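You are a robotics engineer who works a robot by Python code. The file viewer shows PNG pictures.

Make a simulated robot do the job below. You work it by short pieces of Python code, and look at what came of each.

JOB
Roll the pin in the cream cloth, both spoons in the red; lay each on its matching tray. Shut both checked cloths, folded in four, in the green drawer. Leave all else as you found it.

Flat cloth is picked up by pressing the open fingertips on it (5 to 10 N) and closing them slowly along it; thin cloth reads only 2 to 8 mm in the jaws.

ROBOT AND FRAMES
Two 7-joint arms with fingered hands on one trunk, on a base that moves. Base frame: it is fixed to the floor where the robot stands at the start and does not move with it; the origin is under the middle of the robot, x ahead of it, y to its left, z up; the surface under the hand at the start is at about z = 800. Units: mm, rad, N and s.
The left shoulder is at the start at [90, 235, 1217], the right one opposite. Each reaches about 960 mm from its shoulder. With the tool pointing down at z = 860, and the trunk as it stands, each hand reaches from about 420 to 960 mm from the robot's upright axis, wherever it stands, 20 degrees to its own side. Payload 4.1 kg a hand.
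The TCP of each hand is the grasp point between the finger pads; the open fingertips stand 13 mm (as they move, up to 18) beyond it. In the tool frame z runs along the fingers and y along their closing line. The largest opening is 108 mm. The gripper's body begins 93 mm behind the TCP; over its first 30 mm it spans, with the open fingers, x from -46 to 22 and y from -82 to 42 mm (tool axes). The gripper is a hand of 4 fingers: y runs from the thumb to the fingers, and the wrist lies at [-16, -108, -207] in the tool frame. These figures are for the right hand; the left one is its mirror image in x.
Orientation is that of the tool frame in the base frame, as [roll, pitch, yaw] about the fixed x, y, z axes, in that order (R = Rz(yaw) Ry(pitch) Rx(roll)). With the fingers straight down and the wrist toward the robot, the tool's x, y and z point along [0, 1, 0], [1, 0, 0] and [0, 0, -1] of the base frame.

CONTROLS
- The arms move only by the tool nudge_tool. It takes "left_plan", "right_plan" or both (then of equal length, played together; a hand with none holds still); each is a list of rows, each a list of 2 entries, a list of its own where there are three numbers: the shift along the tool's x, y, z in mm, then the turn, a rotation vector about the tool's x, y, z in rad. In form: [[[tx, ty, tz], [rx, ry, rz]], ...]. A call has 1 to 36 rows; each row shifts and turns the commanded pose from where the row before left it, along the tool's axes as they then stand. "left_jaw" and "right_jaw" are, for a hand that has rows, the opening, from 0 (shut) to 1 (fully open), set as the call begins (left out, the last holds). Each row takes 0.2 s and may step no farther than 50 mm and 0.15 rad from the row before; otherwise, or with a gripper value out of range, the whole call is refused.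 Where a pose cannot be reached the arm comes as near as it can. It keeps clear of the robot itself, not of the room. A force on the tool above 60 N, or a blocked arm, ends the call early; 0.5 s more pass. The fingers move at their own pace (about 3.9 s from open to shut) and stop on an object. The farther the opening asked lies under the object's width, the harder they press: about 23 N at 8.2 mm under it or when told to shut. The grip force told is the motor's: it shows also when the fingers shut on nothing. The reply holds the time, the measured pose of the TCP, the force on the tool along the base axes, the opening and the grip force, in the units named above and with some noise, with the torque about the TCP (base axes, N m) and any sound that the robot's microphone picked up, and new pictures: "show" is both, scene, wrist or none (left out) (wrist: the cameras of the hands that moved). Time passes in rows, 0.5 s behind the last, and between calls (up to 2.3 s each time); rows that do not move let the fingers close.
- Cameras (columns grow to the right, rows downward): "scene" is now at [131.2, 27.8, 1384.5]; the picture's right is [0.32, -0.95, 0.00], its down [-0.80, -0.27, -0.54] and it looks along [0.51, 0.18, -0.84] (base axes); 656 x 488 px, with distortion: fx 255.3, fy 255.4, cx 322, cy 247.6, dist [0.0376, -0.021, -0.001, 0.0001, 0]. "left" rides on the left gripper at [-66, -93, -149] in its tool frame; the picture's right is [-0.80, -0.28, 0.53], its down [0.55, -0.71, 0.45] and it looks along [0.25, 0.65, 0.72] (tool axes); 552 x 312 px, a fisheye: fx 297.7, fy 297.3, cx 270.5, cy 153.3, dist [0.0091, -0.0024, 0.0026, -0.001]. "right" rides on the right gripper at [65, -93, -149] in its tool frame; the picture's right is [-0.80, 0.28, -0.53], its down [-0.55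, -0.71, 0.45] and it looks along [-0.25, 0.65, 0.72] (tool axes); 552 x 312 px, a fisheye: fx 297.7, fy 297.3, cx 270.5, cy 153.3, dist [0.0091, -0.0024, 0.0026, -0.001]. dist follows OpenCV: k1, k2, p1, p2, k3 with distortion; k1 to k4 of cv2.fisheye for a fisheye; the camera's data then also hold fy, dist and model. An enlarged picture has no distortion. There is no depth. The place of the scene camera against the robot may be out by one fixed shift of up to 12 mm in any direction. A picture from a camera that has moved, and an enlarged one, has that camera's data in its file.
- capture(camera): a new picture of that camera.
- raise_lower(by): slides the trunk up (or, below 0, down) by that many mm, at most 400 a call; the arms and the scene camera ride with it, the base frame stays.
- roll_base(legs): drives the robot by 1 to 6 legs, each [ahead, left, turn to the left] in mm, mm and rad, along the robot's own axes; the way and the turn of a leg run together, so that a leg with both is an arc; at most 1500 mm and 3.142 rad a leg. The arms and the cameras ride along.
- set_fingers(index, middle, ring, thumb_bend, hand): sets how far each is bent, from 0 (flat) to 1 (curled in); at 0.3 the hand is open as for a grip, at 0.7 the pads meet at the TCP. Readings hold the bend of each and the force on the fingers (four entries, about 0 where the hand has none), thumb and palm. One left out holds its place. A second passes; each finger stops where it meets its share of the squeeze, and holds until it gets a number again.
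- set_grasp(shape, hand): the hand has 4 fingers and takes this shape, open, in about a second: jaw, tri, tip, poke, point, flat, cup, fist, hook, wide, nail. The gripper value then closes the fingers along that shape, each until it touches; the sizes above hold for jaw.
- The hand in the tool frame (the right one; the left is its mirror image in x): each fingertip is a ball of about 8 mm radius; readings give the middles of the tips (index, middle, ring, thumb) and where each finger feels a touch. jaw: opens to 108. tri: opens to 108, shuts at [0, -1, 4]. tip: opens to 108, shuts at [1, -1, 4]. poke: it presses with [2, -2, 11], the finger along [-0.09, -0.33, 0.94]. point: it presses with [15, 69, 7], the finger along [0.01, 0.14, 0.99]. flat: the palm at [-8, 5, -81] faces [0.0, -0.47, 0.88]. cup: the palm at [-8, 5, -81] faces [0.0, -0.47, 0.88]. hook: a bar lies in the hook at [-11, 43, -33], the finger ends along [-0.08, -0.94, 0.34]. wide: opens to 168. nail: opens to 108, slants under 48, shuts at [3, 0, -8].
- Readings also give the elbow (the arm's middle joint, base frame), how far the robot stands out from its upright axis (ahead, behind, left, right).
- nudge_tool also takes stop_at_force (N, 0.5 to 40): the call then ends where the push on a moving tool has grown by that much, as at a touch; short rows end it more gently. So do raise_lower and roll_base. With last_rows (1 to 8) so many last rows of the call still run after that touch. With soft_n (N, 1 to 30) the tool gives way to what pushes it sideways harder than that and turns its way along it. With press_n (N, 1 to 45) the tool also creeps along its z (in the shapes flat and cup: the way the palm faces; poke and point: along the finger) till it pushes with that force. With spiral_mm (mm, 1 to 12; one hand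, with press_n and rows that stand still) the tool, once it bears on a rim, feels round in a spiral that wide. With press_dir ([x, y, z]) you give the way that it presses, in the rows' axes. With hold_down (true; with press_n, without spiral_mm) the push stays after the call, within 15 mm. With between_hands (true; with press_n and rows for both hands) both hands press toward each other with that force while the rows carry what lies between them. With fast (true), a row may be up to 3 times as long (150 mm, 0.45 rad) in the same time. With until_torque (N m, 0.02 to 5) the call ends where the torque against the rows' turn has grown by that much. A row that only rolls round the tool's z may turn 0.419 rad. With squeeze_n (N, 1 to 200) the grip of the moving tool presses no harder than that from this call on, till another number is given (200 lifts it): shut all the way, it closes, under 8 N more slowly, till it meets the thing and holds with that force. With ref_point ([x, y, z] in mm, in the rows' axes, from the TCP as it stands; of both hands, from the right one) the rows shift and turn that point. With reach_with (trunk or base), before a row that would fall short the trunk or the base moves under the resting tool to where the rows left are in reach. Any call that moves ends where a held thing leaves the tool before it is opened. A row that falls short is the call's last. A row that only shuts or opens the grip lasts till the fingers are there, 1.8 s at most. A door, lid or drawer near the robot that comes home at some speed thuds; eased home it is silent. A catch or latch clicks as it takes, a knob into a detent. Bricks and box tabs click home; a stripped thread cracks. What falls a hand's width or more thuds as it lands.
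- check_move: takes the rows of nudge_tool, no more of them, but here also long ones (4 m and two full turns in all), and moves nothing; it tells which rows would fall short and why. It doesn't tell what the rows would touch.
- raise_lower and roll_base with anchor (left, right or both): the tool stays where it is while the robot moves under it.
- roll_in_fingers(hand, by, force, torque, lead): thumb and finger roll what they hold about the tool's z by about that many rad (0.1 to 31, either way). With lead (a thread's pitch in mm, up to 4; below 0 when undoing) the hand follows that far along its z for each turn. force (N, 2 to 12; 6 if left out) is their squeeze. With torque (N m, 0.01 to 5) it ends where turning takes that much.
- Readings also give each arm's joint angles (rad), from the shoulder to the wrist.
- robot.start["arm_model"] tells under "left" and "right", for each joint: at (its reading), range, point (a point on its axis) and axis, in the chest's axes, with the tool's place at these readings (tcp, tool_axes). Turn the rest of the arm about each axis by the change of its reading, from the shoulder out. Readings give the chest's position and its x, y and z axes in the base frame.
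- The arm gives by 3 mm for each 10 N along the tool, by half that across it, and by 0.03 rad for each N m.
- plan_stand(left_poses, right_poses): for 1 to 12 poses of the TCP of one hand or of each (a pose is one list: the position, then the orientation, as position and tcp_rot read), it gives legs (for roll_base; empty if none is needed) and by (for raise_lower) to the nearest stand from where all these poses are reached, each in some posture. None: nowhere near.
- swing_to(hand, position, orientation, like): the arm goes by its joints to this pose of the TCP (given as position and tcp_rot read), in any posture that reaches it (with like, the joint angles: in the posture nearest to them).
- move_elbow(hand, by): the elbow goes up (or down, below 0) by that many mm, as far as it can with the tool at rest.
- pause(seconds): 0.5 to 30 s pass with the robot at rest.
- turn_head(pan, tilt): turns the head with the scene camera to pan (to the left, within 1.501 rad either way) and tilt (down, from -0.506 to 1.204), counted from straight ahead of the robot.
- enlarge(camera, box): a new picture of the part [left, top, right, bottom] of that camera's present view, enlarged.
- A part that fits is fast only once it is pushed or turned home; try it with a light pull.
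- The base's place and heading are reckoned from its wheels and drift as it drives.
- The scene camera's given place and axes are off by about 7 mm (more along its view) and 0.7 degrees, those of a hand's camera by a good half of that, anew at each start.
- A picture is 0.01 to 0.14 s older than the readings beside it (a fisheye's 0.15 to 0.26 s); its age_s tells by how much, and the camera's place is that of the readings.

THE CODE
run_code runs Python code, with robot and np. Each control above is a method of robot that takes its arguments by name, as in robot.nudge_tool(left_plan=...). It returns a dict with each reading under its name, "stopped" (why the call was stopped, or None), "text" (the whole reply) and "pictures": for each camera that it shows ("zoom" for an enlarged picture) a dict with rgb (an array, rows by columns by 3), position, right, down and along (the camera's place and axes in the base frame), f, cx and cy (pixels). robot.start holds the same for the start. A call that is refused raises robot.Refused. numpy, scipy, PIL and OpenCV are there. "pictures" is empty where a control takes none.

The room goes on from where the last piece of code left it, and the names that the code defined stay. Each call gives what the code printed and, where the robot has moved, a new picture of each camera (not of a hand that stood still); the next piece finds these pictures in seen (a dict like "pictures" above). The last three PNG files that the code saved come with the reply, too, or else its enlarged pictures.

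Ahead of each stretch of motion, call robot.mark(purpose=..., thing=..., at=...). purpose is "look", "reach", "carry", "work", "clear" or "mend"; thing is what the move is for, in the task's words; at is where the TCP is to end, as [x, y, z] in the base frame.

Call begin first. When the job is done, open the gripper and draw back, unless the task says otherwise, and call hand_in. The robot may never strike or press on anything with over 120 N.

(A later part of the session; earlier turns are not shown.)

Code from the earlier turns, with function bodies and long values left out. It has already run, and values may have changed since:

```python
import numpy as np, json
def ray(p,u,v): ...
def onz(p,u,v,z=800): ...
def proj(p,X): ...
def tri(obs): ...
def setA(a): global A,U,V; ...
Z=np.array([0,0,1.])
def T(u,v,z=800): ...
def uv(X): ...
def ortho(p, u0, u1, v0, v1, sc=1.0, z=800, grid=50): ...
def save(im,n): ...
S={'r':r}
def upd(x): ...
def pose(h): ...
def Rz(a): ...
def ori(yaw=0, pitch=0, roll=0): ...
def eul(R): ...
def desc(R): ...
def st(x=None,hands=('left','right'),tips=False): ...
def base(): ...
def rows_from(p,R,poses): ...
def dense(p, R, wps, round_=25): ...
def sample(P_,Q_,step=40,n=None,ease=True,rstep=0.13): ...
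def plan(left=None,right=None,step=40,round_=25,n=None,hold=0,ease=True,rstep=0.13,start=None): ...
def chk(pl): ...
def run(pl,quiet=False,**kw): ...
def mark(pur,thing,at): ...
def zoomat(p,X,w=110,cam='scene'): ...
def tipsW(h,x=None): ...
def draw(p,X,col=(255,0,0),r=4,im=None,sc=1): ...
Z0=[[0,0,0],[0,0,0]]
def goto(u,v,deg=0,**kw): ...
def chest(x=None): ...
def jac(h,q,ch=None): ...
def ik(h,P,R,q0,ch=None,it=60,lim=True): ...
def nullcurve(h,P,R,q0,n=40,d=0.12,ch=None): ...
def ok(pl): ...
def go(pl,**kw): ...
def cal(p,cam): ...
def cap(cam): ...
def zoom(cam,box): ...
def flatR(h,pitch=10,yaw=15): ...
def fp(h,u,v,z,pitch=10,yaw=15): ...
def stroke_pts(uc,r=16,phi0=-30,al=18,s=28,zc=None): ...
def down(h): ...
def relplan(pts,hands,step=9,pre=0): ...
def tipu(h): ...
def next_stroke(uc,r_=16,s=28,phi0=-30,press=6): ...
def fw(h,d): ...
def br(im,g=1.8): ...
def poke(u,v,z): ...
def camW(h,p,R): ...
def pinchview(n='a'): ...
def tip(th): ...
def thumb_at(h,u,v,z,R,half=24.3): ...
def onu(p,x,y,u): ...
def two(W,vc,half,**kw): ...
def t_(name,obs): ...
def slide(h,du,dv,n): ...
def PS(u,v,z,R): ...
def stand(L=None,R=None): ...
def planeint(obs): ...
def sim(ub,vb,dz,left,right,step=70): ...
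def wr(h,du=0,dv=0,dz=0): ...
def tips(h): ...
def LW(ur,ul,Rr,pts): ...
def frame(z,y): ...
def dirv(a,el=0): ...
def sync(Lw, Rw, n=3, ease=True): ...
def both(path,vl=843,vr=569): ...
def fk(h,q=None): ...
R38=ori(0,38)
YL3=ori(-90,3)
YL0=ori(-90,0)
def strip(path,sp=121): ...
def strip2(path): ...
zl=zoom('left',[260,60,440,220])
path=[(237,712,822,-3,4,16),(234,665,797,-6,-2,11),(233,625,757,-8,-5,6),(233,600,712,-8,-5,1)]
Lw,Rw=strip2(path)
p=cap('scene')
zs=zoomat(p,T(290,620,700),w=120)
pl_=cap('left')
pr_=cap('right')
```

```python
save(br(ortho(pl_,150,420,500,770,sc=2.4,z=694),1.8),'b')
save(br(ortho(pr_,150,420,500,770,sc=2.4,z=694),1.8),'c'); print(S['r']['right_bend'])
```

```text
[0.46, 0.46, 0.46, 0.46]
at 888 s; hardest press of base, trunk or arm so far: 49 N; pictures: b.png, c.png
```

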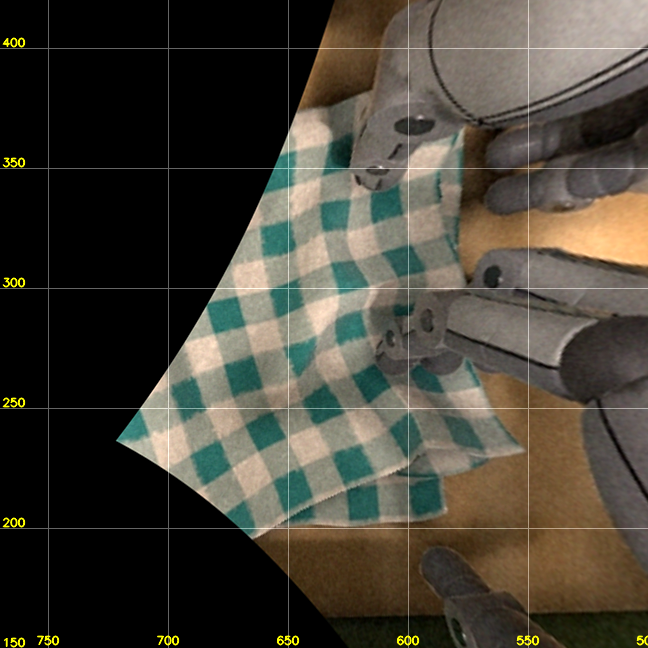

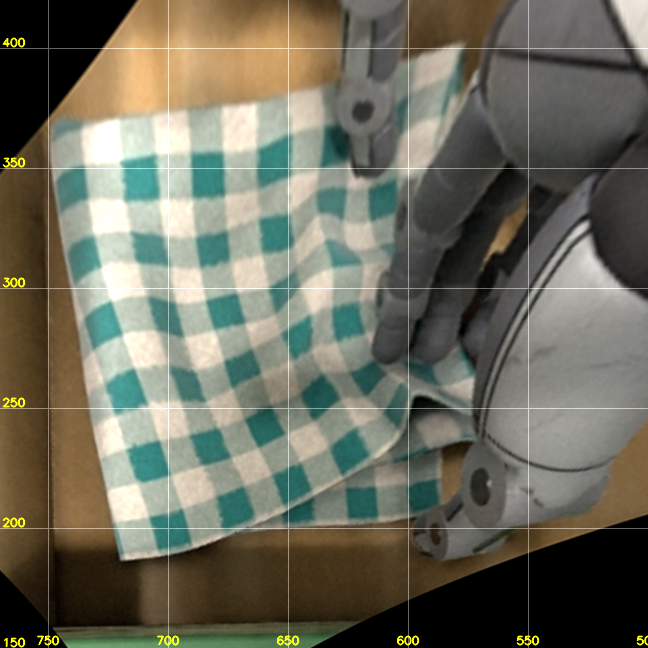

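```python
mark('clear','green checked cloth',T(400,470,930))
Lw=[(T(342,591,790),YL0),(T(345,605,880),ori(-80,0)),(T(400,740,930),ori(-10,0))]
Rw=[(T(234,601,790),ori(0,-6)),(T(245,585,880),ori(0,-2)),(T(400,470,930),ori(0,0))]
pl=plan(left=Lw,right=Rw,step=38,round_=30,rstep=0.135); print(len(pl['left_plan']))
x=go(pl,left_jaw=0.34,right_jaw=0.34)
p=cap('scene'); zs=zoomat(p,T(290,650,700),w=100); save(br(zs['rgb'],1.5),'a')
zb=zoomat(p,T(540,320,800),w=130); save(br(zb['rgb'],1.4),'b')
```

```text
15
t 891.2 stopped: None
  left uvz [398.8 739.6 930.9] ypr [-10.    0.3   0.1] F [-3.6 -0.7  2.6] w 36.1 grip 0.1 jaw ff [0.0, 0.1, 0.0, 0.1, 0.0, 0.0] elb [ 123.8  963.7 1372. ]
  right uvz [399.9 470.1 926.2] ypr [ 0.1 -0.5  0.3] F [ 0.  -0.3  0.8] w 37.1 grip 0.1 jaw ff [0.0, 0.1, 0.1, 0.0, 0.0, 0.0] elb [ 117.1  165.7 1212. ]
  | left joints allow a turn about the tool's z of: [2.443, -2.793]
  | right joints allow a turn about the tool's z of: [1.92, -0.873]
  | hardest press of base, trunk or arm so far: 49 N
  | stops so far: 1
at 891 s; hardest press of base, trunk or arm so far: 49 N; pictures: scene, right, left, a.png, b.png
```

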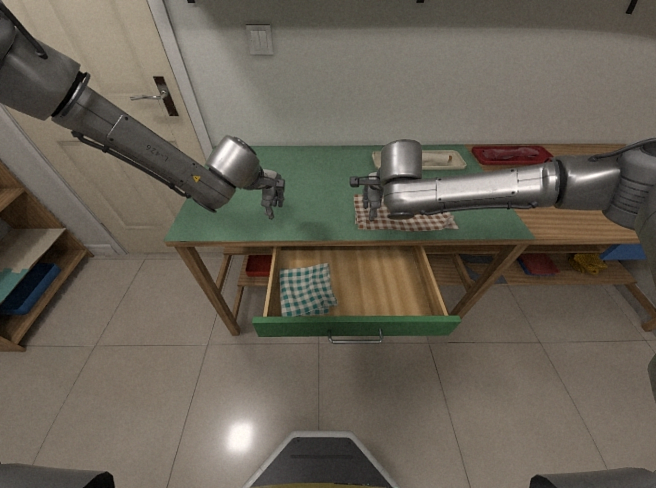

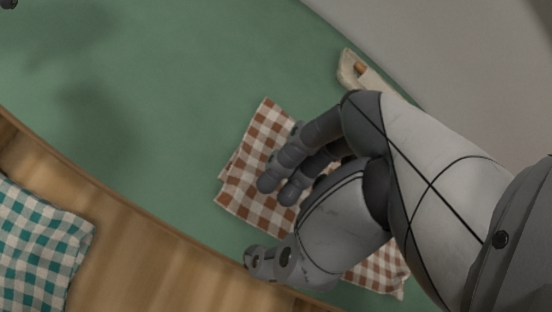

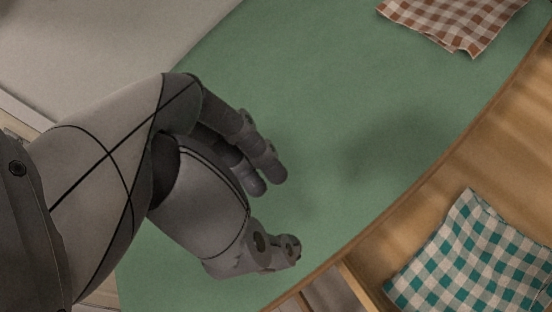

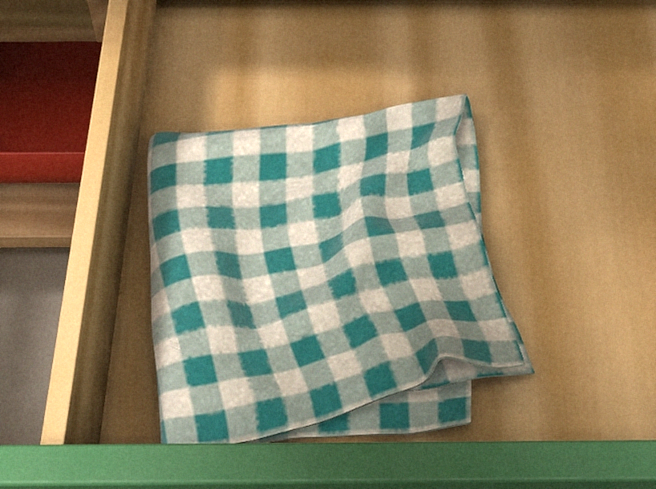

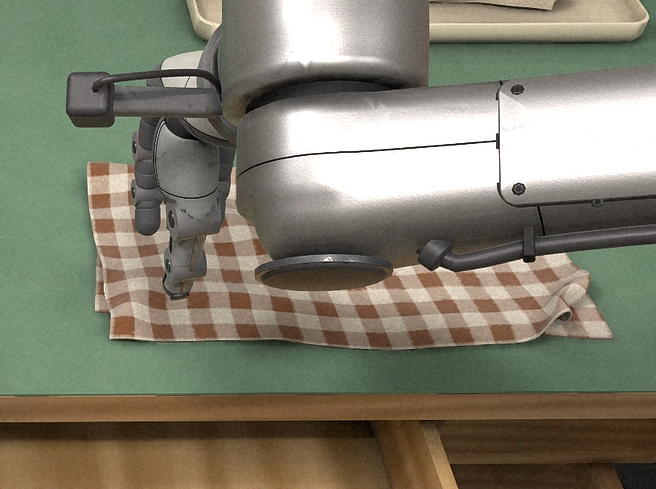

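```python
mark('reach','brown checked cloth',T(570,200,926))
x=goto(-130,330); st()
p=cap('scene'); zb=zoomat(p,T(530,320,800),w=170); save(br(zb['rgb'],1.4),'a')
save(br(ortho(zb,380,680,110,530,sc=2.0,z=804),1.3),'b')
pl_=cap('left'); pr_=cap('right')
save(np.hstack([br(ortho(pl_,380,680,330,530,sc=2.0,z=804),1.5),br(ortho(pr_,380,680,110,330,sc=2.0,z=804),1.5)]),'c')
```

```text
base (array([-136.6,  334.8,    0. ]), 1207.9, [770.0, 290.0, 440.0, 510.0]) None
t 893.7 stopped: None
  left uvz [565.5 471.3 930. ] ypr [-10.3   0.3   0.1] F [-0.4  1.5  1.6] w 36.1 grip 0.0 jaw ff [0.0, 0.0, 0.0, 0.0, 0.1, 0.0] elb [ 290.   695.8 1372. ]
  right uvz [565.7 201.9 925.9] ypr [-0.  -0.4  0. ] F [-0.5  1.2  0.1] w 37.1 grip 0.0 jaw ff [0.0, 0.0, 0.0, 0.0, 0.1, 0.1] elb [ 282.5 -100.4 1212. ]
  | hardest press of base, trunk or arm so far: 49 N
  | stops so far: 1
at 894 s; hardest press of base, trunk or arm so far: 49 N; pictures: scene, right, left, a.png, b.png, c.png
```

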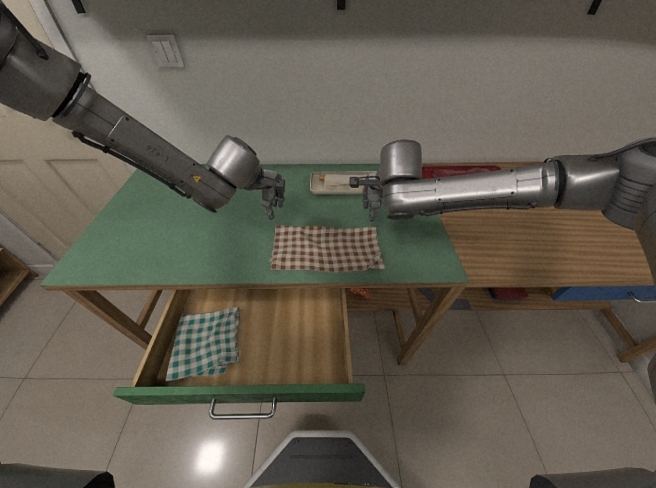

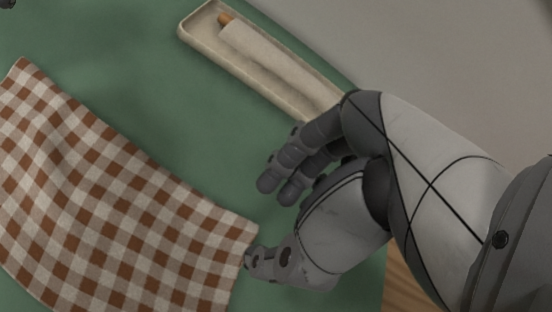

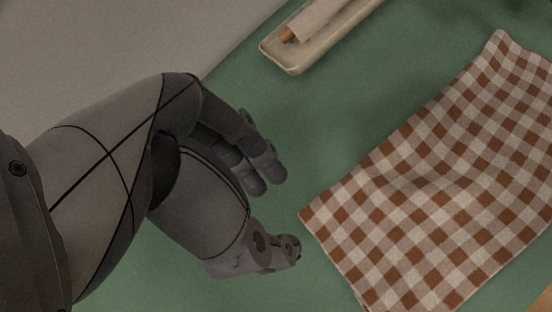

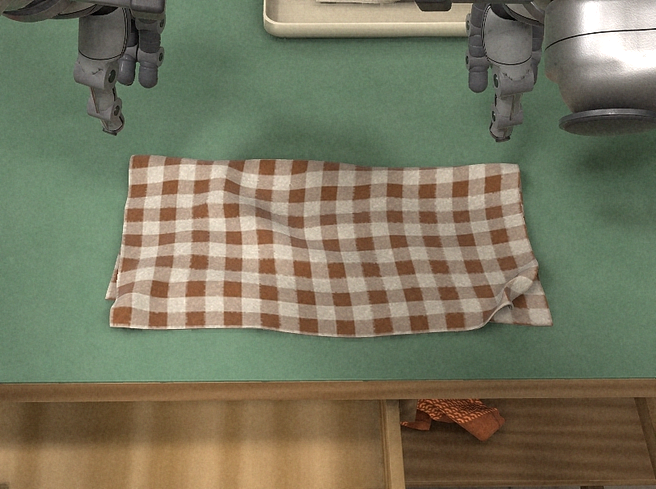

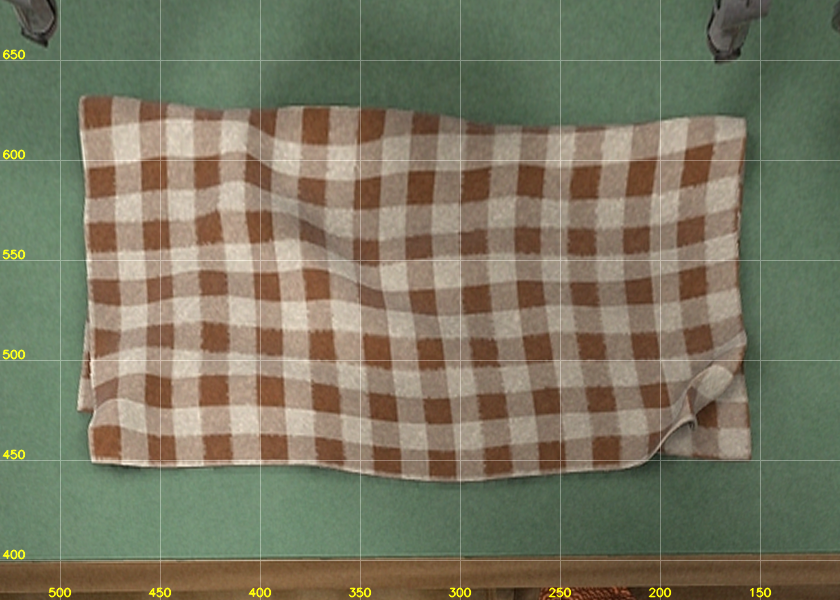

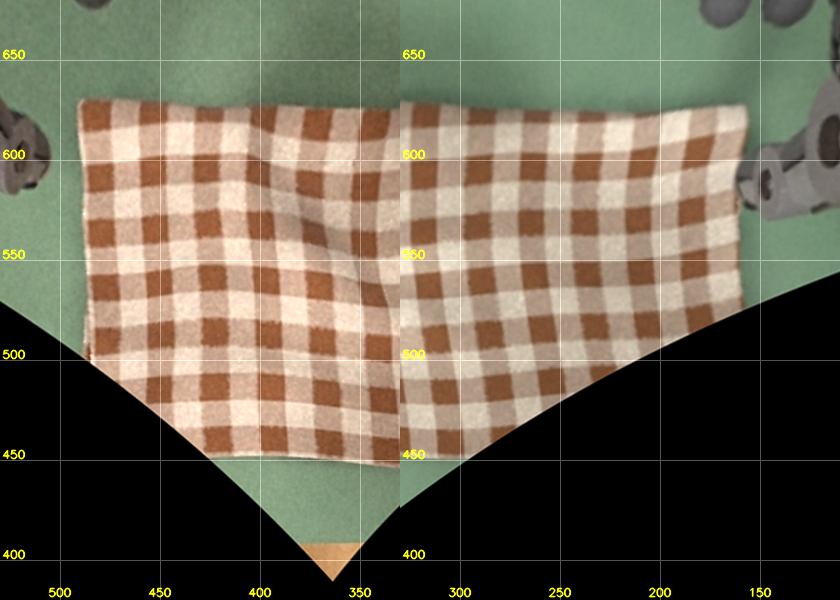

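```python
Ra=ori(0,2.5); Rb=ori(0,-0.5)
PtL,_=thumb_at('left',590,470,811,Ra,half=24.3)
PtR,_=thumb_at('right',599,177,811,Rb,half=22)
mark('reach','brown checked cloth',PtR)
pl=plan(left=[(PtL+Z*30,Ra),(PtL,Ra)],right=[(PtR+Z*30,Rb),(PtR,Rb)],step=24,round_=12)
x=go(pl,left_jaw=0.3,right_jaw=0.26)
mark('work','brown checked cloth',PtL+U*20)
x=run({'left_plan':[Z0,wr('left',3),wr('left',6),wr('left',7),wr('left',4),[wr('left',0,0,0)[0],[np.radians(3),0,0]],Z0],'right_plan':[Z0]*7},press_n=5,show='wrist'); print(tips('left'),tips('right'))
zl=zoom('left',[200,130,400,300]); save(br(zl['rgb'],1.6),'b')
zr=zoom('right',[150,130,350,300]); save(br(zr['rgb'],1.6),'c')
p=cap('scene'); zb=zoomat(p,T(530,320,800),w=170); save(br(ortho(zb,380,680,110,530,sc=2.0,z=804),1.3),'a')
```

```text
t 896.2 stopped: None
  left uvz [613.9 469.4 815.5] ypr [-0.   2.4  0. ] F [-2.9  1.2  4.7] w 33.3 grip 0.0 jaw ff [0.0, 0.0, 0.1, 0.0, 0.1, 0.1] elb [ 320.7  689.1 1236. ]
  right uvz [620.6 178.5 814.5] ypr [-0.  -0.4  0. ] F [-0.7  1.5 -0.4] w 30.3 grip 0.0 jaw ff [0.0, 0.1, 0.1, 0.1, 0.0, 0.0] elb [ 288.3  -72.4 1141. ]
  | left joints allow a turn about the tool's z of: [1.745, -1.92]
  | right joints allow a turn about the tool's z of: [1.745, -0.698]
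  | hardest press of base, trunk or arm so far: 49 N
  | stops so far: 1
t 897.8 stopped: None
  left uvz [633.2 469.  814.7] ypr [-0.  -0.4 -0.1] F [-2.2  0.7  2.8] w 32.9 grip 0.1 jaw ff [0.0, 0.0, 0.0, 0.0, 0.0, 0.0] elb [ 326.4  669.7 1238. ]
  right uvz [621.1 178.5 813.9] ypr [ 0.1 -0.5  0. ] F [-1.3  1.7  6.1] w 28.3 grip 0.0 jaw ff [0.0, 0.0, 0.1, 0.1, 0.0, 0.0] elb [ 288.7  -71.  1140. ]
  | left joints allow a turn about the tool's z of: [1.396, -1.571]
  | right joints allow a turn about the tool's z of: [1.745, -0.698]
  | hardest press of base, trunk or arm so far: 49 N
  | stops so far: 1
[array([657.5, 460.6, 811.1]), array([656.8, 478.2, 810.6]), array([657.2, 496.9, 813.9]), array([608.8, 471.5, 811.9])] [array([643.1, 187.7, 810.7]), array([643.5, 167.9, 809.2]), array([643.9, 150.9, 813.8]), array([597.7, 177.2, 810.5])]
at 898 s; hardest press of base, trunk or arm so far: 49 N; pictures: scene, right, left, b.png, c.png, a.png
```

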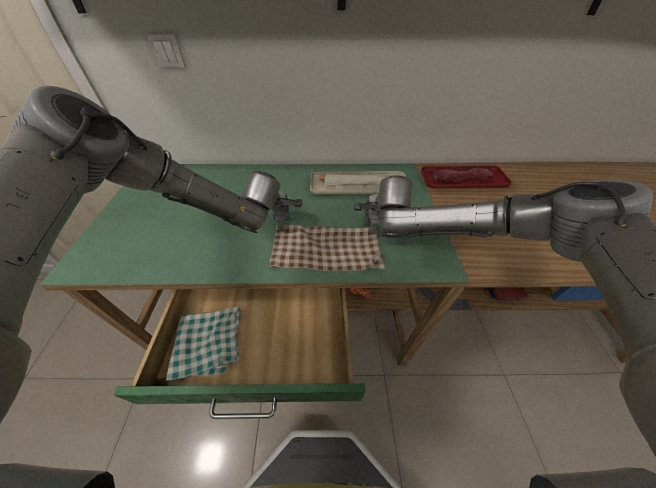

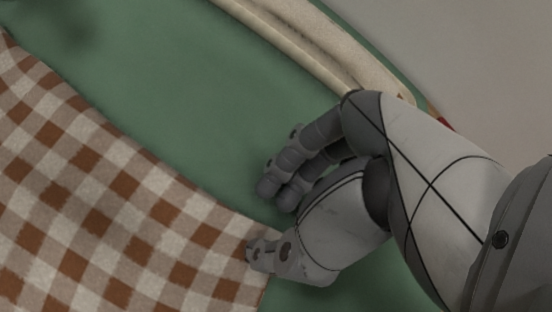

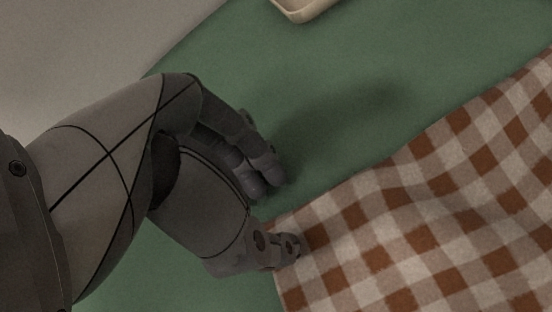

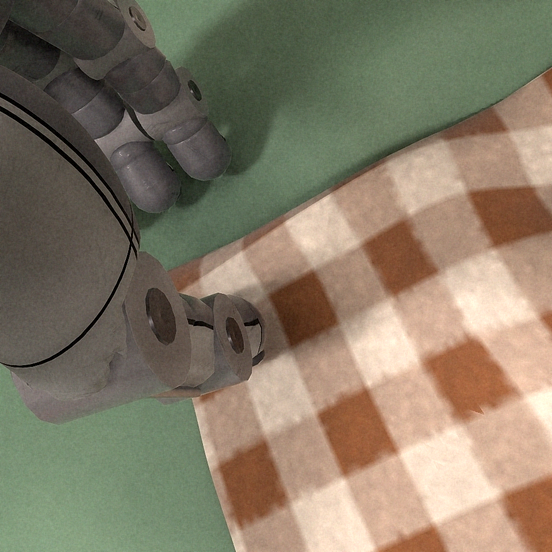

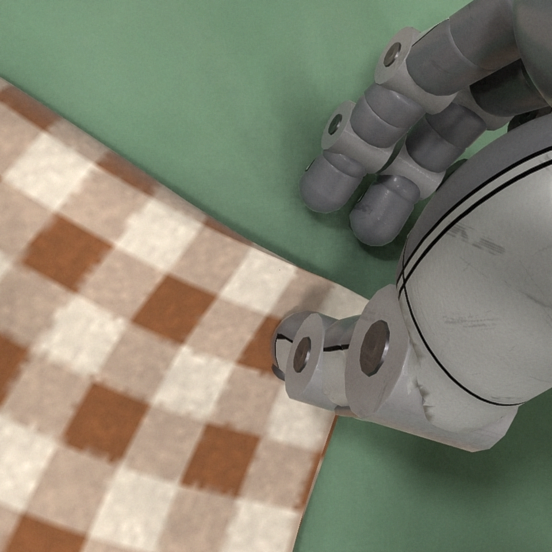

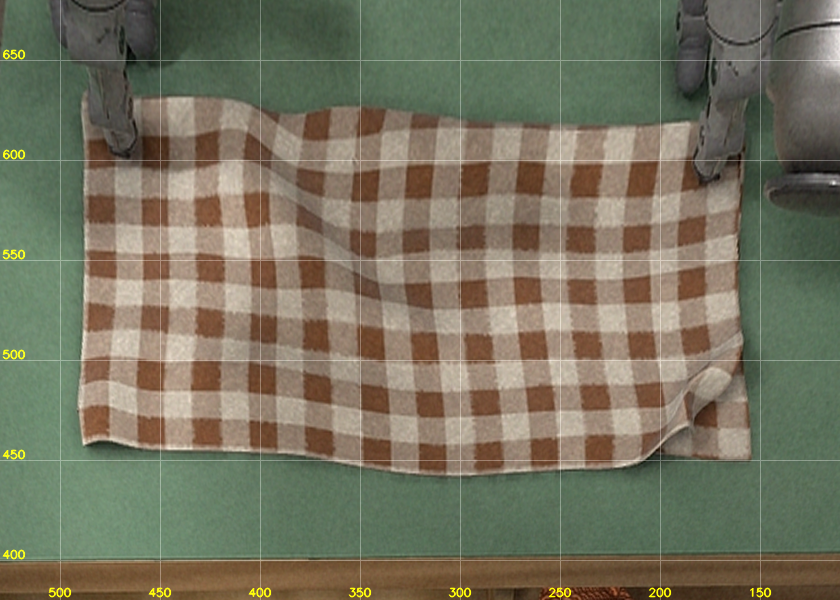

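```python
mark('reach','brown checked cloth',T(613,178,813))
x=run({'left_plan':[Z0]*2,'right_plan':[Z0]*2},press_n=7,quiet=True)
x=run({'left_plan':[wr('left',-0.6)]*6+[Z0]*4,'right_plan':[wr('right',-1.5)]*6+[Z0]*4},press_n=7,left_jaw=0,right_jaw=0,squeeze_n=16); st(tips=True)
x=go({'left_plan':[wr('left',-1,0,6),wr('left',-4,0,12),wr('left',-6,0,14)],'right_plan':[wr('right',-1,0,6),wr('right',-4,0,12),wr('right',-6,0,14)]},show='wrist')
zl=zoom('left',[200,130,400,300]); save(br(zl['rgb'],1.6),'b')
zr=zoom('right',[150,130,350,300]); save(br(zr['rgb'],1.6),'c')
p=cap('scene'); zb=zoomat(p,T(530,320,800),w=170); save(br(zb['rgb'],1.3),'a')
```

```text
t 901.1 stopped: None
  left uvz [630.2 469.5 813.8] ypr [-0.1 -0.3  0. ] F [-1.  -0.   6.2] w 0.0 grip 16.4 jaw ff [0.0, 0.0, 0.0, 0.0, 0.1, 0.1] elb [ 326.4  671.9 1236. ]
  right uvz [611.2 177.7 813.4] ypr [-0.  -0.4  0. ] F [-0.6 -0.3  6.9] w 0.0 grip 16.0 jaw ff [0.0, 0.0, 0.0, 0.0, 0.1, 0.0] elb [ 285.   -77.2 1139. ]
  | left joints allow a turn about the tool's z of: [1.571, -1.571]
  | right joints allow a turn about the tool's z of: [1.745, -0.698]
  | hardest press of base, trunk or arm so far: 49 N
  | stops so far: 1
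t 901.1 stopped: None
  left uvz [630.2 469.5 813.8] ypr [-0.1 -0.3  0. ] F [-1.  -0.   6.2] w 0.0 grip 16.4 jaw ff [0.0, 0.0, 0.0, 0.0, 0.1, 0.1] elb [ 326.4  671.9 1236. ]
    tips [[-9.4, 2.7, 4.2], [9.2, 3.4, 3.7], [28.1, -0.3, 0.3], [-1.5, -9.8, 2.7]] q [1.559, 0.632, -2.185, 1.475, 0.723, -0.6, 1.904] bend [0.71, 0.71, 0.72, 0.68]
  right uvz [611.2 177.7 813.4] ypr [-0.  -0.4  0. ] F [-0.6 -0.3  6.9] w 0.0 grip 16.0 jaw ff [0.0, 0.0, 0.0, 0.0, 0.1, 0.0] elb [ 285.   -77.2 1139. ]
    tips [[12.3, 1.1, 4.0], [-9.9, 1.9, 3.6], [-27.9, 0.1, 0.6], [1.4, -10.0, 1.8]] q [1.196, 0.771, -1.6, 1.566, 0.641, -0.918, 1.491] bend [0.7, 0.71, 0.72, 0.68]
  | left joints allow a turn about the tool's z of: [1.571, -1.571]
  | right joints allow a turn about the tool's z of: [1.745, -0.698]
  | hardest press of base, trunk or arm so far: 49 N
  | stops so far: 1
t 902.4 stopped: None
  left uvz [619.2 468.9 844.2] ypr [-0.  -0.2  0. ] F [-0.5  0.6  1.7] w 0.0 grip 15.9 jaw ff [0.0, 0.1, 0.0, 0.0, 0.0, 0.0] elb [ 321.   683.7 1262. ]
  right uvz [600.5 178.3 841.8] ypr [-0.  -0.3  0. ] F [ 1.   1.4 -1. ] w 0.0 grip 15.6 jaw ff [0.0, 0.0, 0.0, 0.0, 0.0, 0.0] elb [ 281.9  -89.6 1155. ]
  | left joints allow a turn about the tool's z of: [1.745, -1.745]
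  | right joints allow a turn about the tool's z of: [1.92, -0.698]
  | hardest press of base, trunk or arm so far: 49 N
  | stops so far: 1
at 903 s; hardest press of base, trunk or arm so far: 49 N; pictures: scene, right, left, b.png, c.png, a.png
```

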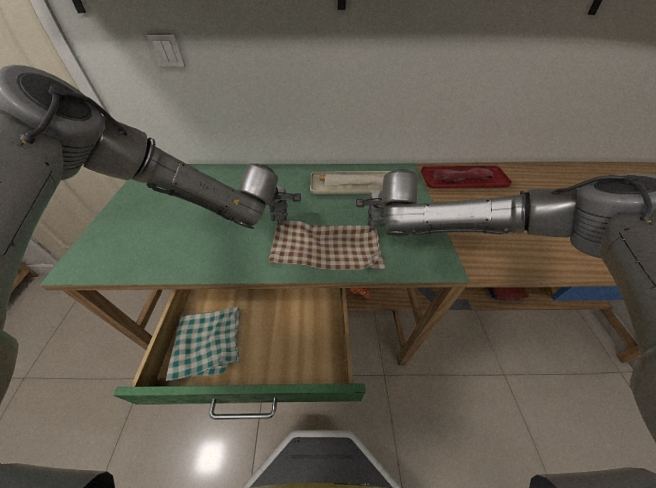

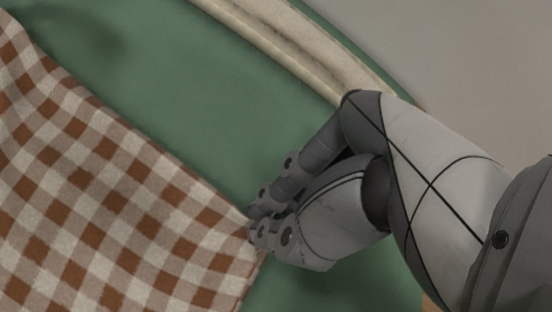

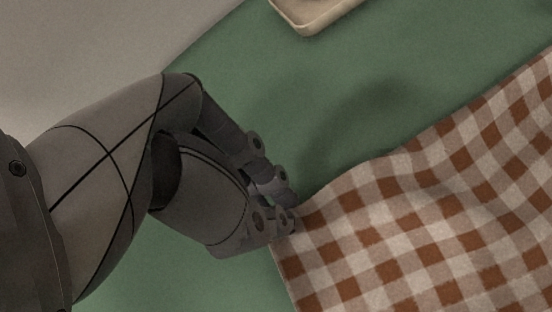

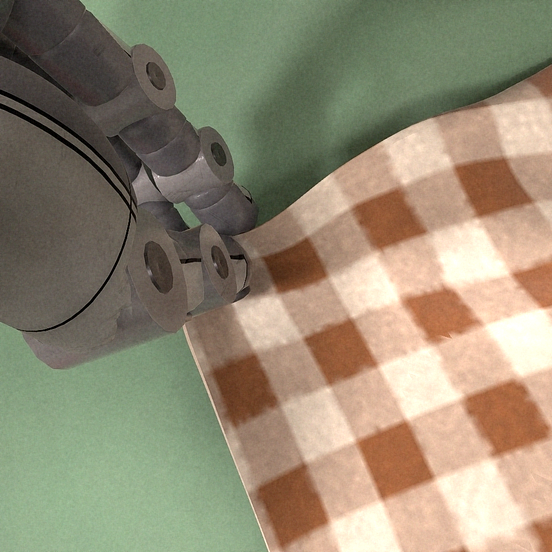

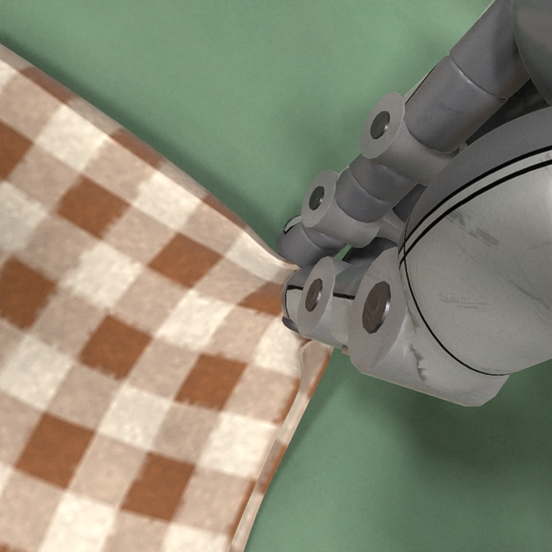

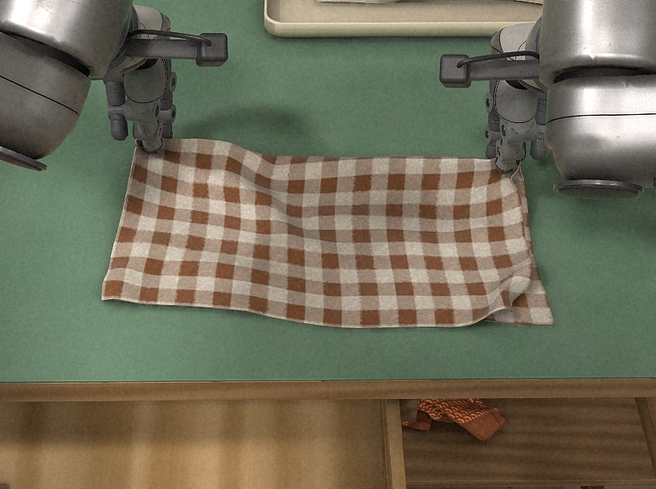

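```python
def both2(path,vl=468.5,vr=178.5):
    return [(T(u,vl+dv,z),ori(0,pit)) for u,dv,z,pit in path],[(T(u,vr+dv,z),ori(0,pit)) for u,dv,z,pit in path]
Lw,Rw=both2([(570,0,910,-3),(490,0,990,-8),(400,0,985,-12),(384,0,945,-12)])
mark('carry','brown checked cloth',Rw[-1][0])
x=go(sync(Lw,Rw,5),show='both'); st(tips=True)
p=cap('scene'); zb=zoomat(p,T(390,320,860),w=220); save(br(zb['rgb'],1.4),'a')
```

```text
t 907.2 stopped: None
  left uvz [383.8 467.9 945.7] ypr [  0.1 -12.3  -0.2] F [-2.6 -0.8  1.1] w 0.0 grip 15.5 jaw ff [0.0, 0.1, 0.1, 0.1, 0.1, 0.1] elb [ 259.6  756.6 1374. ]
  right uvz [384.8 178.3 945.8] ypr [ -0.1 -12.1   0.1] F [-0.4  1.7 -0.3] w 0.0 grip 16.0 jaw ff [0.0, 0.0, 0.1, 0.0, 0.0, 0.0] elb [ 233.3 -162.9 1242. ]
  | left joints allow a turn about the tool's z of: [1.047, -2.269]
  | right joints allow a turn about the tool's z of: [1.396, -4.363]
  | hardest press of base, trunk or arm so far: 49 N
  | stops so far: 1
t 907.2 stopped: None
  left uvz [383.8 467.9 945.7] ypr [  0.1 -12.3  -0.2] F [-2.6 -0.8  1.1] w 0.0 grip 15.5 jaw ff [0.0, 0.1, 0.1, 0.1, 0.1, 0.1] elb [ 259.6  756.6 1374. ]
    tips [[-9.4, 2.7, 4.2], [9.2, 3.4, 3.7], [28.1, -0.3, 0.3], [-1.0, -9.0, 3.1]] q [1.873, 0.983, -2.162, 2.386, 0.867, -0.955, 2.026] bend [0.7, 0.71, 0.72, 0.68]
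  right uvz [384.8 178.3 945.8] ypr [ -0.1 -12.1   0.1] F [-0.4  1.7 -0.3] w 0.0 grip 16.0 jaw ff [0.0, 0.0, 0.1, 0.0, 0.0, 0.0] elb [ 233.3 -162.9 1242. ]
    tips [[8.2, 1.4, 4.1], [-10.5, 0.4, 3.8], [-27.9, 0.1, 0.6], [1.4, -10.0, 1.8]] q [1.347, 1.121, -1.543, 2.412, 0.911, -1.326, 1.71] bend [0.7, 0.71, 0.72, 0.69]
  | left joints allow a turn about the tool's z of: [1.047, -2.269]
  | right joints allow a turn about the tool's z of: [1.396, -4.363]
  | hardest press of base, trunk or arm so far: 49 N
  | stops so far: 1
at 909 s; hardest press of base, trunk or arm so far: 49 N; pictures: scene, right, left, a.png
```

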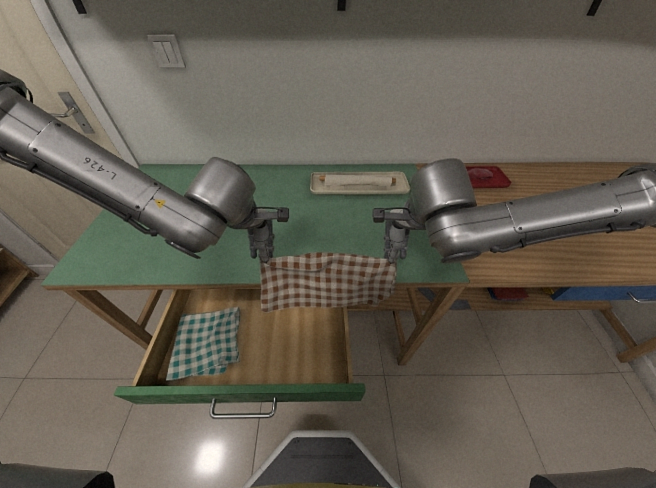

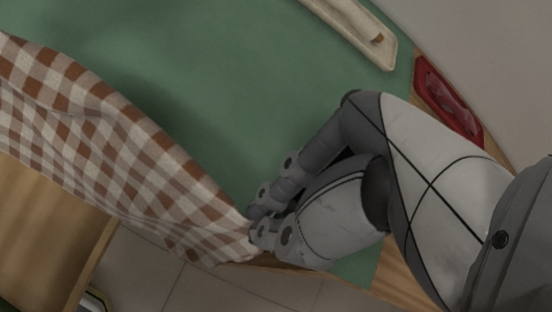

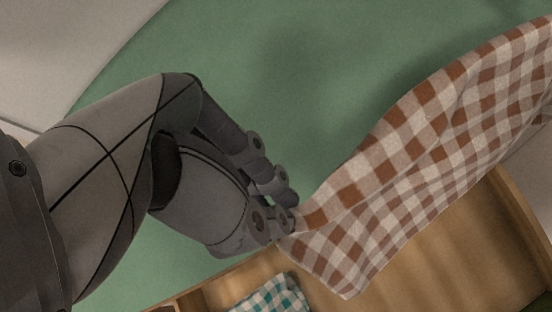

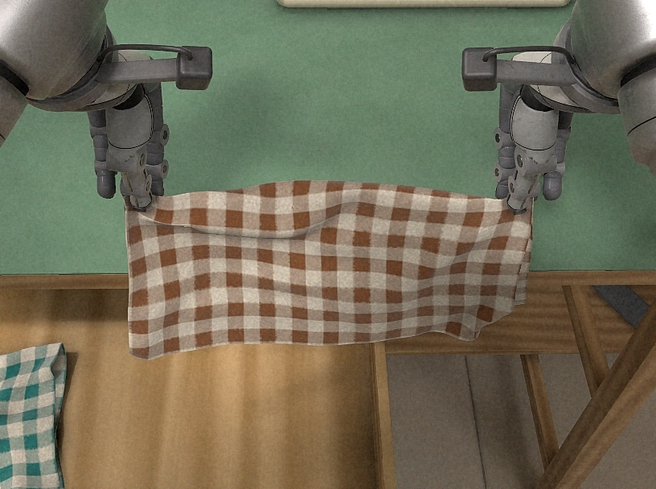

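```python
zb=zoom('scene',[355,270,410,315]); save(br(zb['rgb'],1.7),'a')
zr=zoom('right',[150,200,290,300]); save(br(zr['rgb'],1.8),'b')
zl=zoom('left',[450,10,552,180]); save(br(zl['rgb'],1.7),'c')
```

```text
at 912 s; hardest press of base, trunk or arm so far: 49 N; pictures: a.png, b.png, c.png
```

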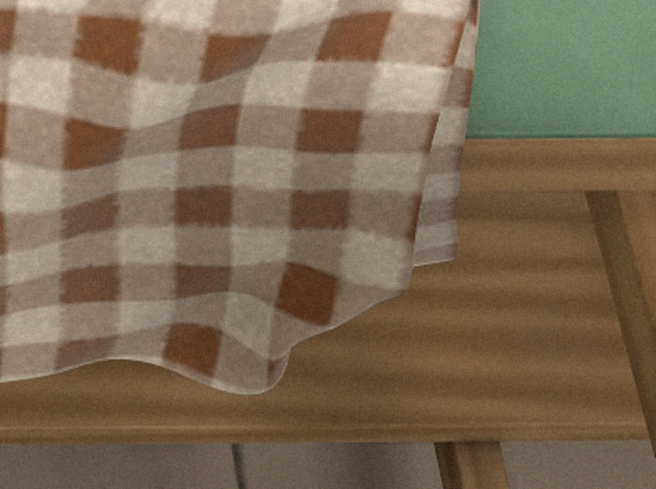

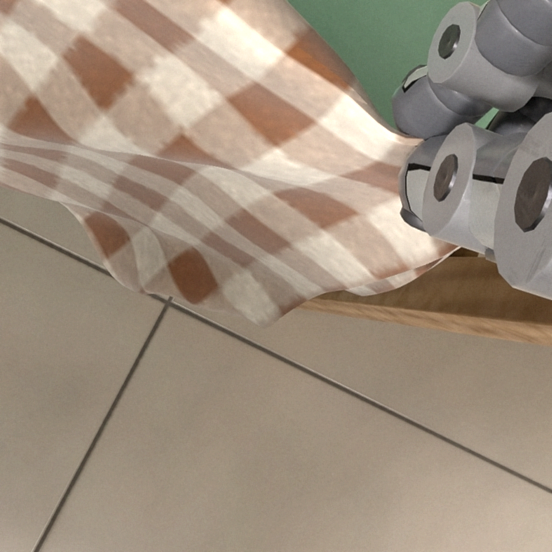

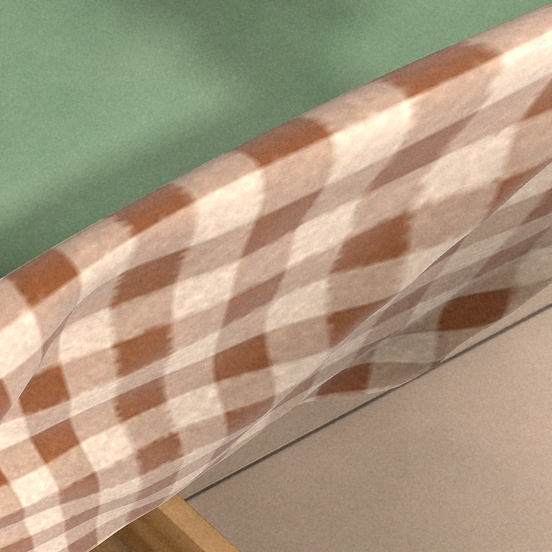

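```python
mark('mend','brown checked cloth',T(430,177,1000))
def rr_(h,L): return [wr(h,*a) for a in L]
seq=[(2,0,25),(14,0,28),(30,0,4),(30,0,0),(-35,0,0),(-35,0,0),(38,0,0),(38,0,0),(-20,0,0),(-16,0,0),(0,0,0),(0,0,0)]
sl=[(a,b+(1 if i<2 else 0),c) for i,(a,b,c) in enumerate(seq)]; sr=[(a,b-(1 if i<2 else 0),c) for i,(a,b,c) in enumerate(seq)]
x=go({'left_plan':rr_('left',sl),'right_plan':rr_('right',sr)})
x=upd(robot.pause(seconds=1.0))
p=cap('scene'); zb=zoomat(p,T(430,320,910),w=220); save(br(zb['rgb'],1.4),'a')
zc=zoomat(p,T(425,190,860),w=60); save(br(zc['rgb'],1.6),'b')
```

```text
t 915.4 stopped: None
  left uvz [ 430.5  470.4 1002.6] ypr [  0.1 -12.2  -0.2] F [-1.8  0.8  1.3] w 0.0 grip 16.8 jaw ff [0.0, 0.1, 0.0, 0.1, 0.0, 0.0] elb [ 240.9  746.9 1419. ]
  right uvz [ 430.9  176.3 1002.6] ypr [ -0.1 -12.1   0.1] F [-0.2  2.2 -0.2] w 0.0 grip 16.2 jaw ff [0.0, 0.0, 0.0, 0.0, 0.0, 0.0] elb [ 236.2 -155.  1281. ]
  | left joints allow a turn about the tool's z of: [0.698, -2.443]
  | right joints allow a turn about the tool's z of: [2.443, -4.189]
  | hardest press of base, trunk or arm so far: 49 N
  | stops so far: 1
at 919 s; hardest press of base, trunk or arm so far: 49 N; pictures: scene, right, left, a.png, b.png
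```

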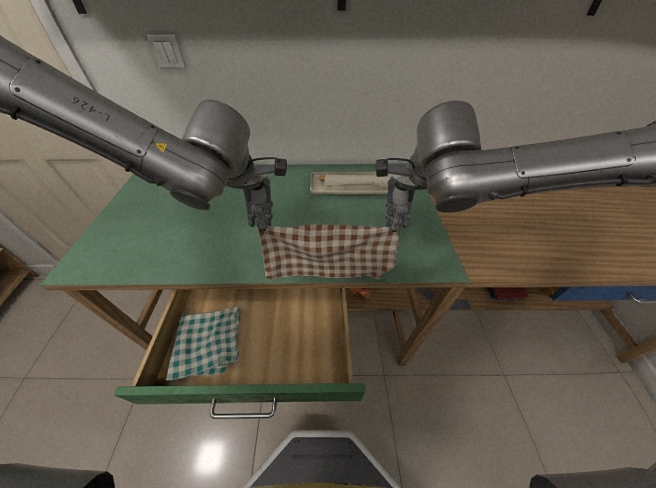

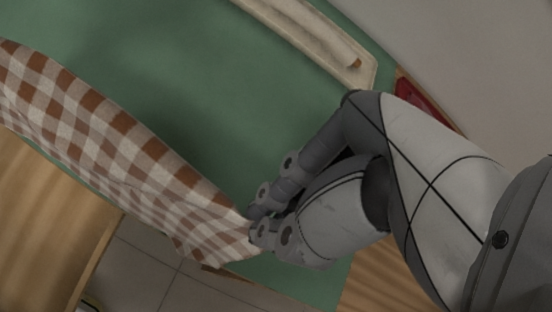

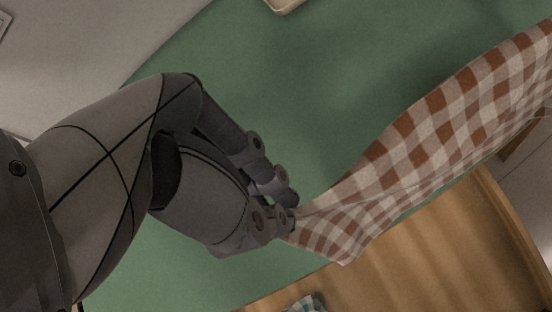

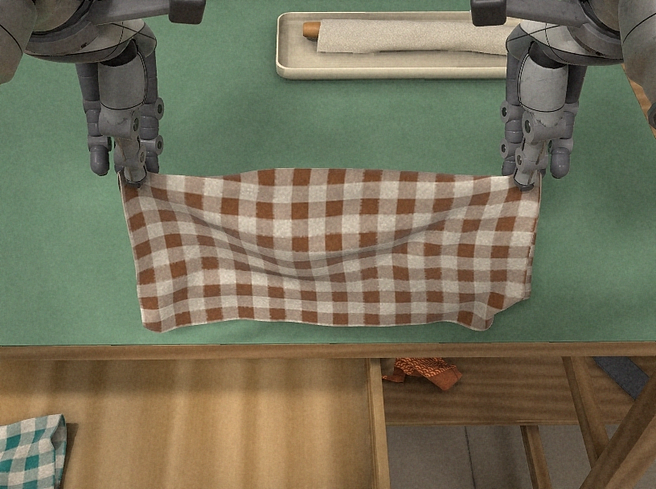

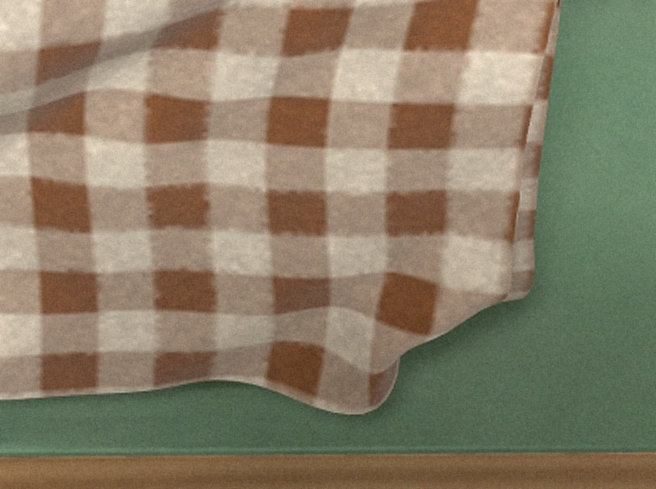

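```python
Lw,Rw=both2([(392,0,992,-12),(384,0,950,-12),(425,0,918,-12),(480,0,870,-10),(526,0,826,-8)],vl=470.5,vr=176.3)
mark('carry','brown checked cloth',Rw[-1][0])
x=go(sync(Lw,Rw,4),show='both')
p=cap('scene'); zb=zoomat(p,T(450,320,800),w=180); save(br(zb['rgb'],1.4),'a')
save(br(ortho(zb,340,600,110,530,sc=2.0,z=802),1.3),'b')
zc=zoomat(p,T(400,190,800),w=50); save(br(zc['rgb'],1.6),'c')
```

```text
t 923.8 stopped: None
  left uvz [525.7 470.2 826.5] ypr [-0.3 -7.9  0.2] F [-1.5  0.8  0.9] w 0.0 grip 16.1 jaw ff [0.0, 0.0, 0.1, 0.0, 0.1, 0.0] elb [ 310.6  710.8 1272. ]
  right uvz [525.8 176.4 826.5] ypr [ 0.1 -8.  -0.1] F [-0.1  1.8  0.3] w 0.0 grip 15.7 jaw ff [0.0, 0.0, 0.1, 0.1, 0.0, 0.0] elb [ 269.2 -112.1 1162. ]
  | left joints allow a turn about the tool's z of: [2.269, -2.443]
  | right joints allow a turn about the tool's z of: [2.094, -0.698]
  | hardest press of base, trunk or arm so far: 49 N
  | stops so far: 1
at 924 s; hardest press of base, trunk or arm so far: 49 N; pictures: scene, right, left, a.png, b.png, c.png
```

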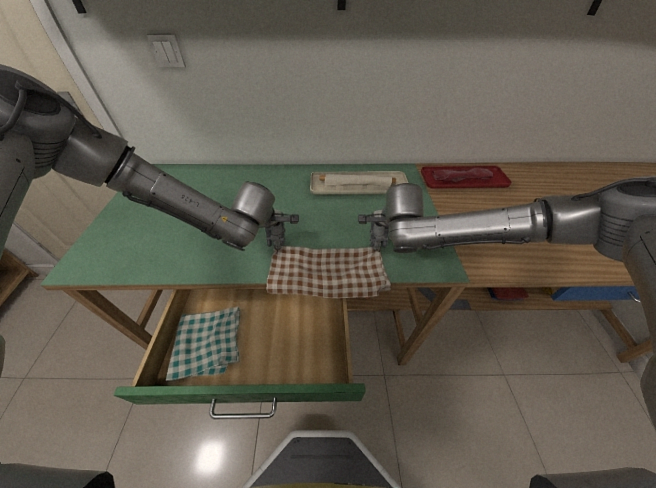

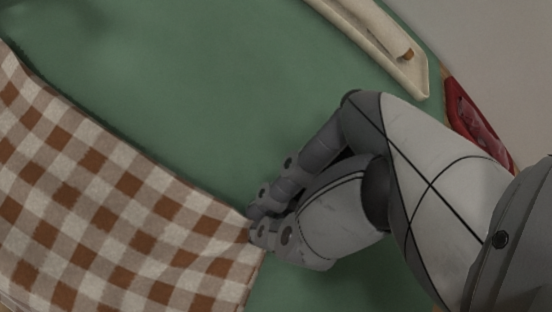

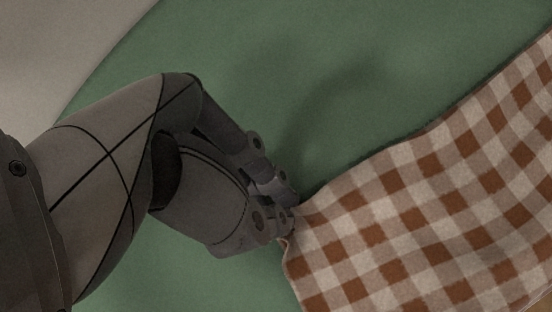

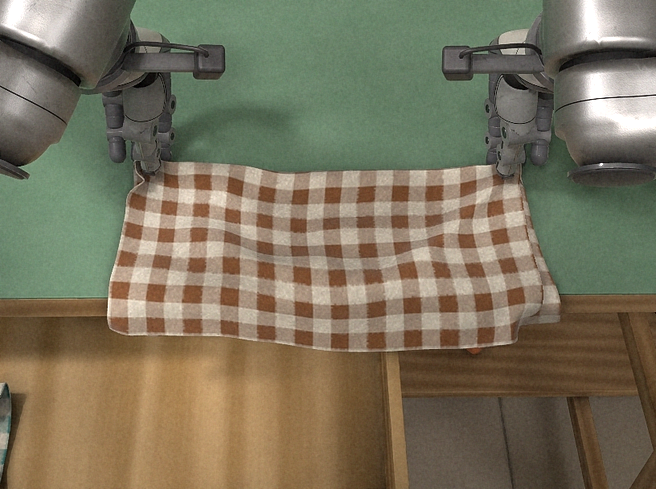

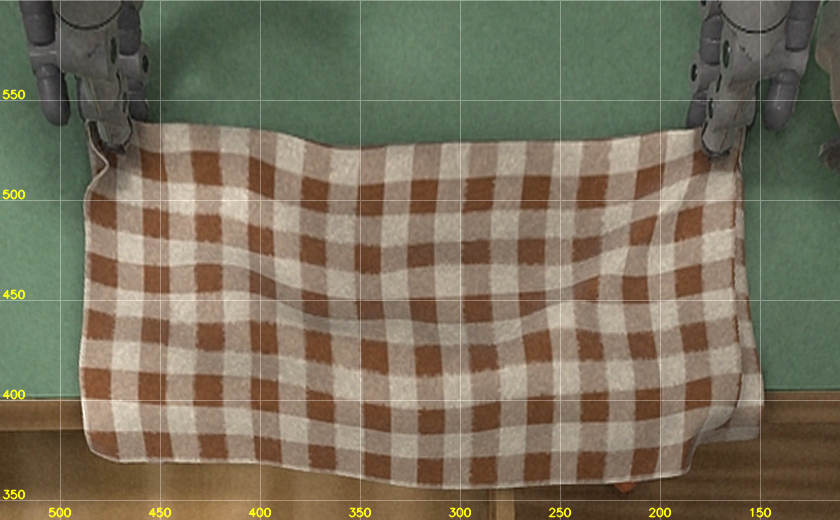

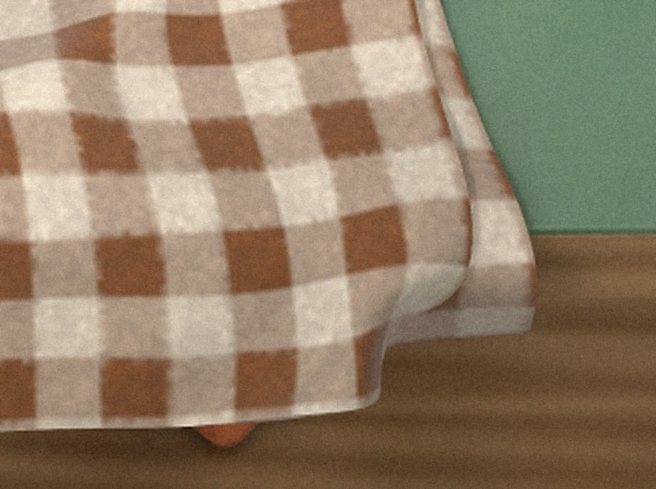

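```python
mark('clear','brown checked cloth',T(529,176,850))
x=go({'left_plan':[wr('left',2,0,-4),wr('left',2,0,-4)],'right_plan':[wr('right',1,0,-4),wr('right',1,0,-4)]},quiet=True)
x=run({'left_plan':[Z0]*4+[wr('left',0,0,5)],'right_plan':[Z0]*4+[wr('right',0,0,5)]},left_jaw=0.3,right_jaw=0.65,quiet=True)
PtR,_=thumb_at('right',391,152,822,R38,half=43)
Lw=[(T(530,470,865),ori(0,-6)),(T(540,340,905),ori(-45,0)),(T(512,168,860),YL3)]
Rw=[(T(526,176,865),ori(0,-4)),(T(470,165,890),ori(0,18)),(PtR,R38)]
mark('reach','brown checked cloth',PtR)
pl=plan(left=Lw,right=Rw,step=34,round_=20,rstep=0.13,hold=1); print(len(pl['left_plan']),uv(PtR))
x=go(pl,show='both'); print(tips('right'),tips('left'))
pr_=cap('right'); zb=zoom('right',[150,170,350,312]); save(br(zb['rgb'],1.6),'b')
pl_=cap('left'); save(br(ortho(pl_,360,580,110,330,sc=3.0,z=804),1.5),'c')
p=cap('scene'); za=zoomat(p,T(450,320,800),w=180); save(br(ortho(za,340,600,110,530,sc=2.0,z=802),1.3),'a')
```

```text
16 [422.9 153.5 851. ]
t 930.7 stopped: None
  left uvz [513.3 167.  859. ] ypr [-89.8   2.7  -0.2] F [-1.1  1.4  1.1] w 30.8 grip 0.0 jaw ff [0.0, 0.0, 0.0, 0.0, 0.0, 0.0] elb [ 330.5  489.7 1257. ]
  right uvz [422.5 153.1 851. ] ypr [ 0.2 37.7  0.1] F [2.4 0.  1.6] w 71.2 grip 0.1 jaw ff [0.1, 0.1, 0.0, 0.0, 0.0, 0.0] elb [ 176.1 -175.1 1067.1]
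  | left joints allow a turn about the tool's z of: [0.524, -2.443]
  | right joints allow a turn about the tool's z of: [1.92, -6.109]
  | hardest press of base, trunk or arm so far: 49 N
  | stops so far: 1
[array([458.7, 161.8, 874.7]), array([458.9, 143.5, 873.8]), array([457. , 125.7, 877.4]), array([390.1, 148.2, 822.4])] [array([504.1, 142.8, 855.7]), array([523. , 143.1, 856.5]), array([541.9, 142. , 859.5]), array([515.1, 191.5, 854.4])]
at 931 s; hardest press of base, trunk or arm so far: 49 N; pictures: scene, right, left, b.png, c.png, a.png
```

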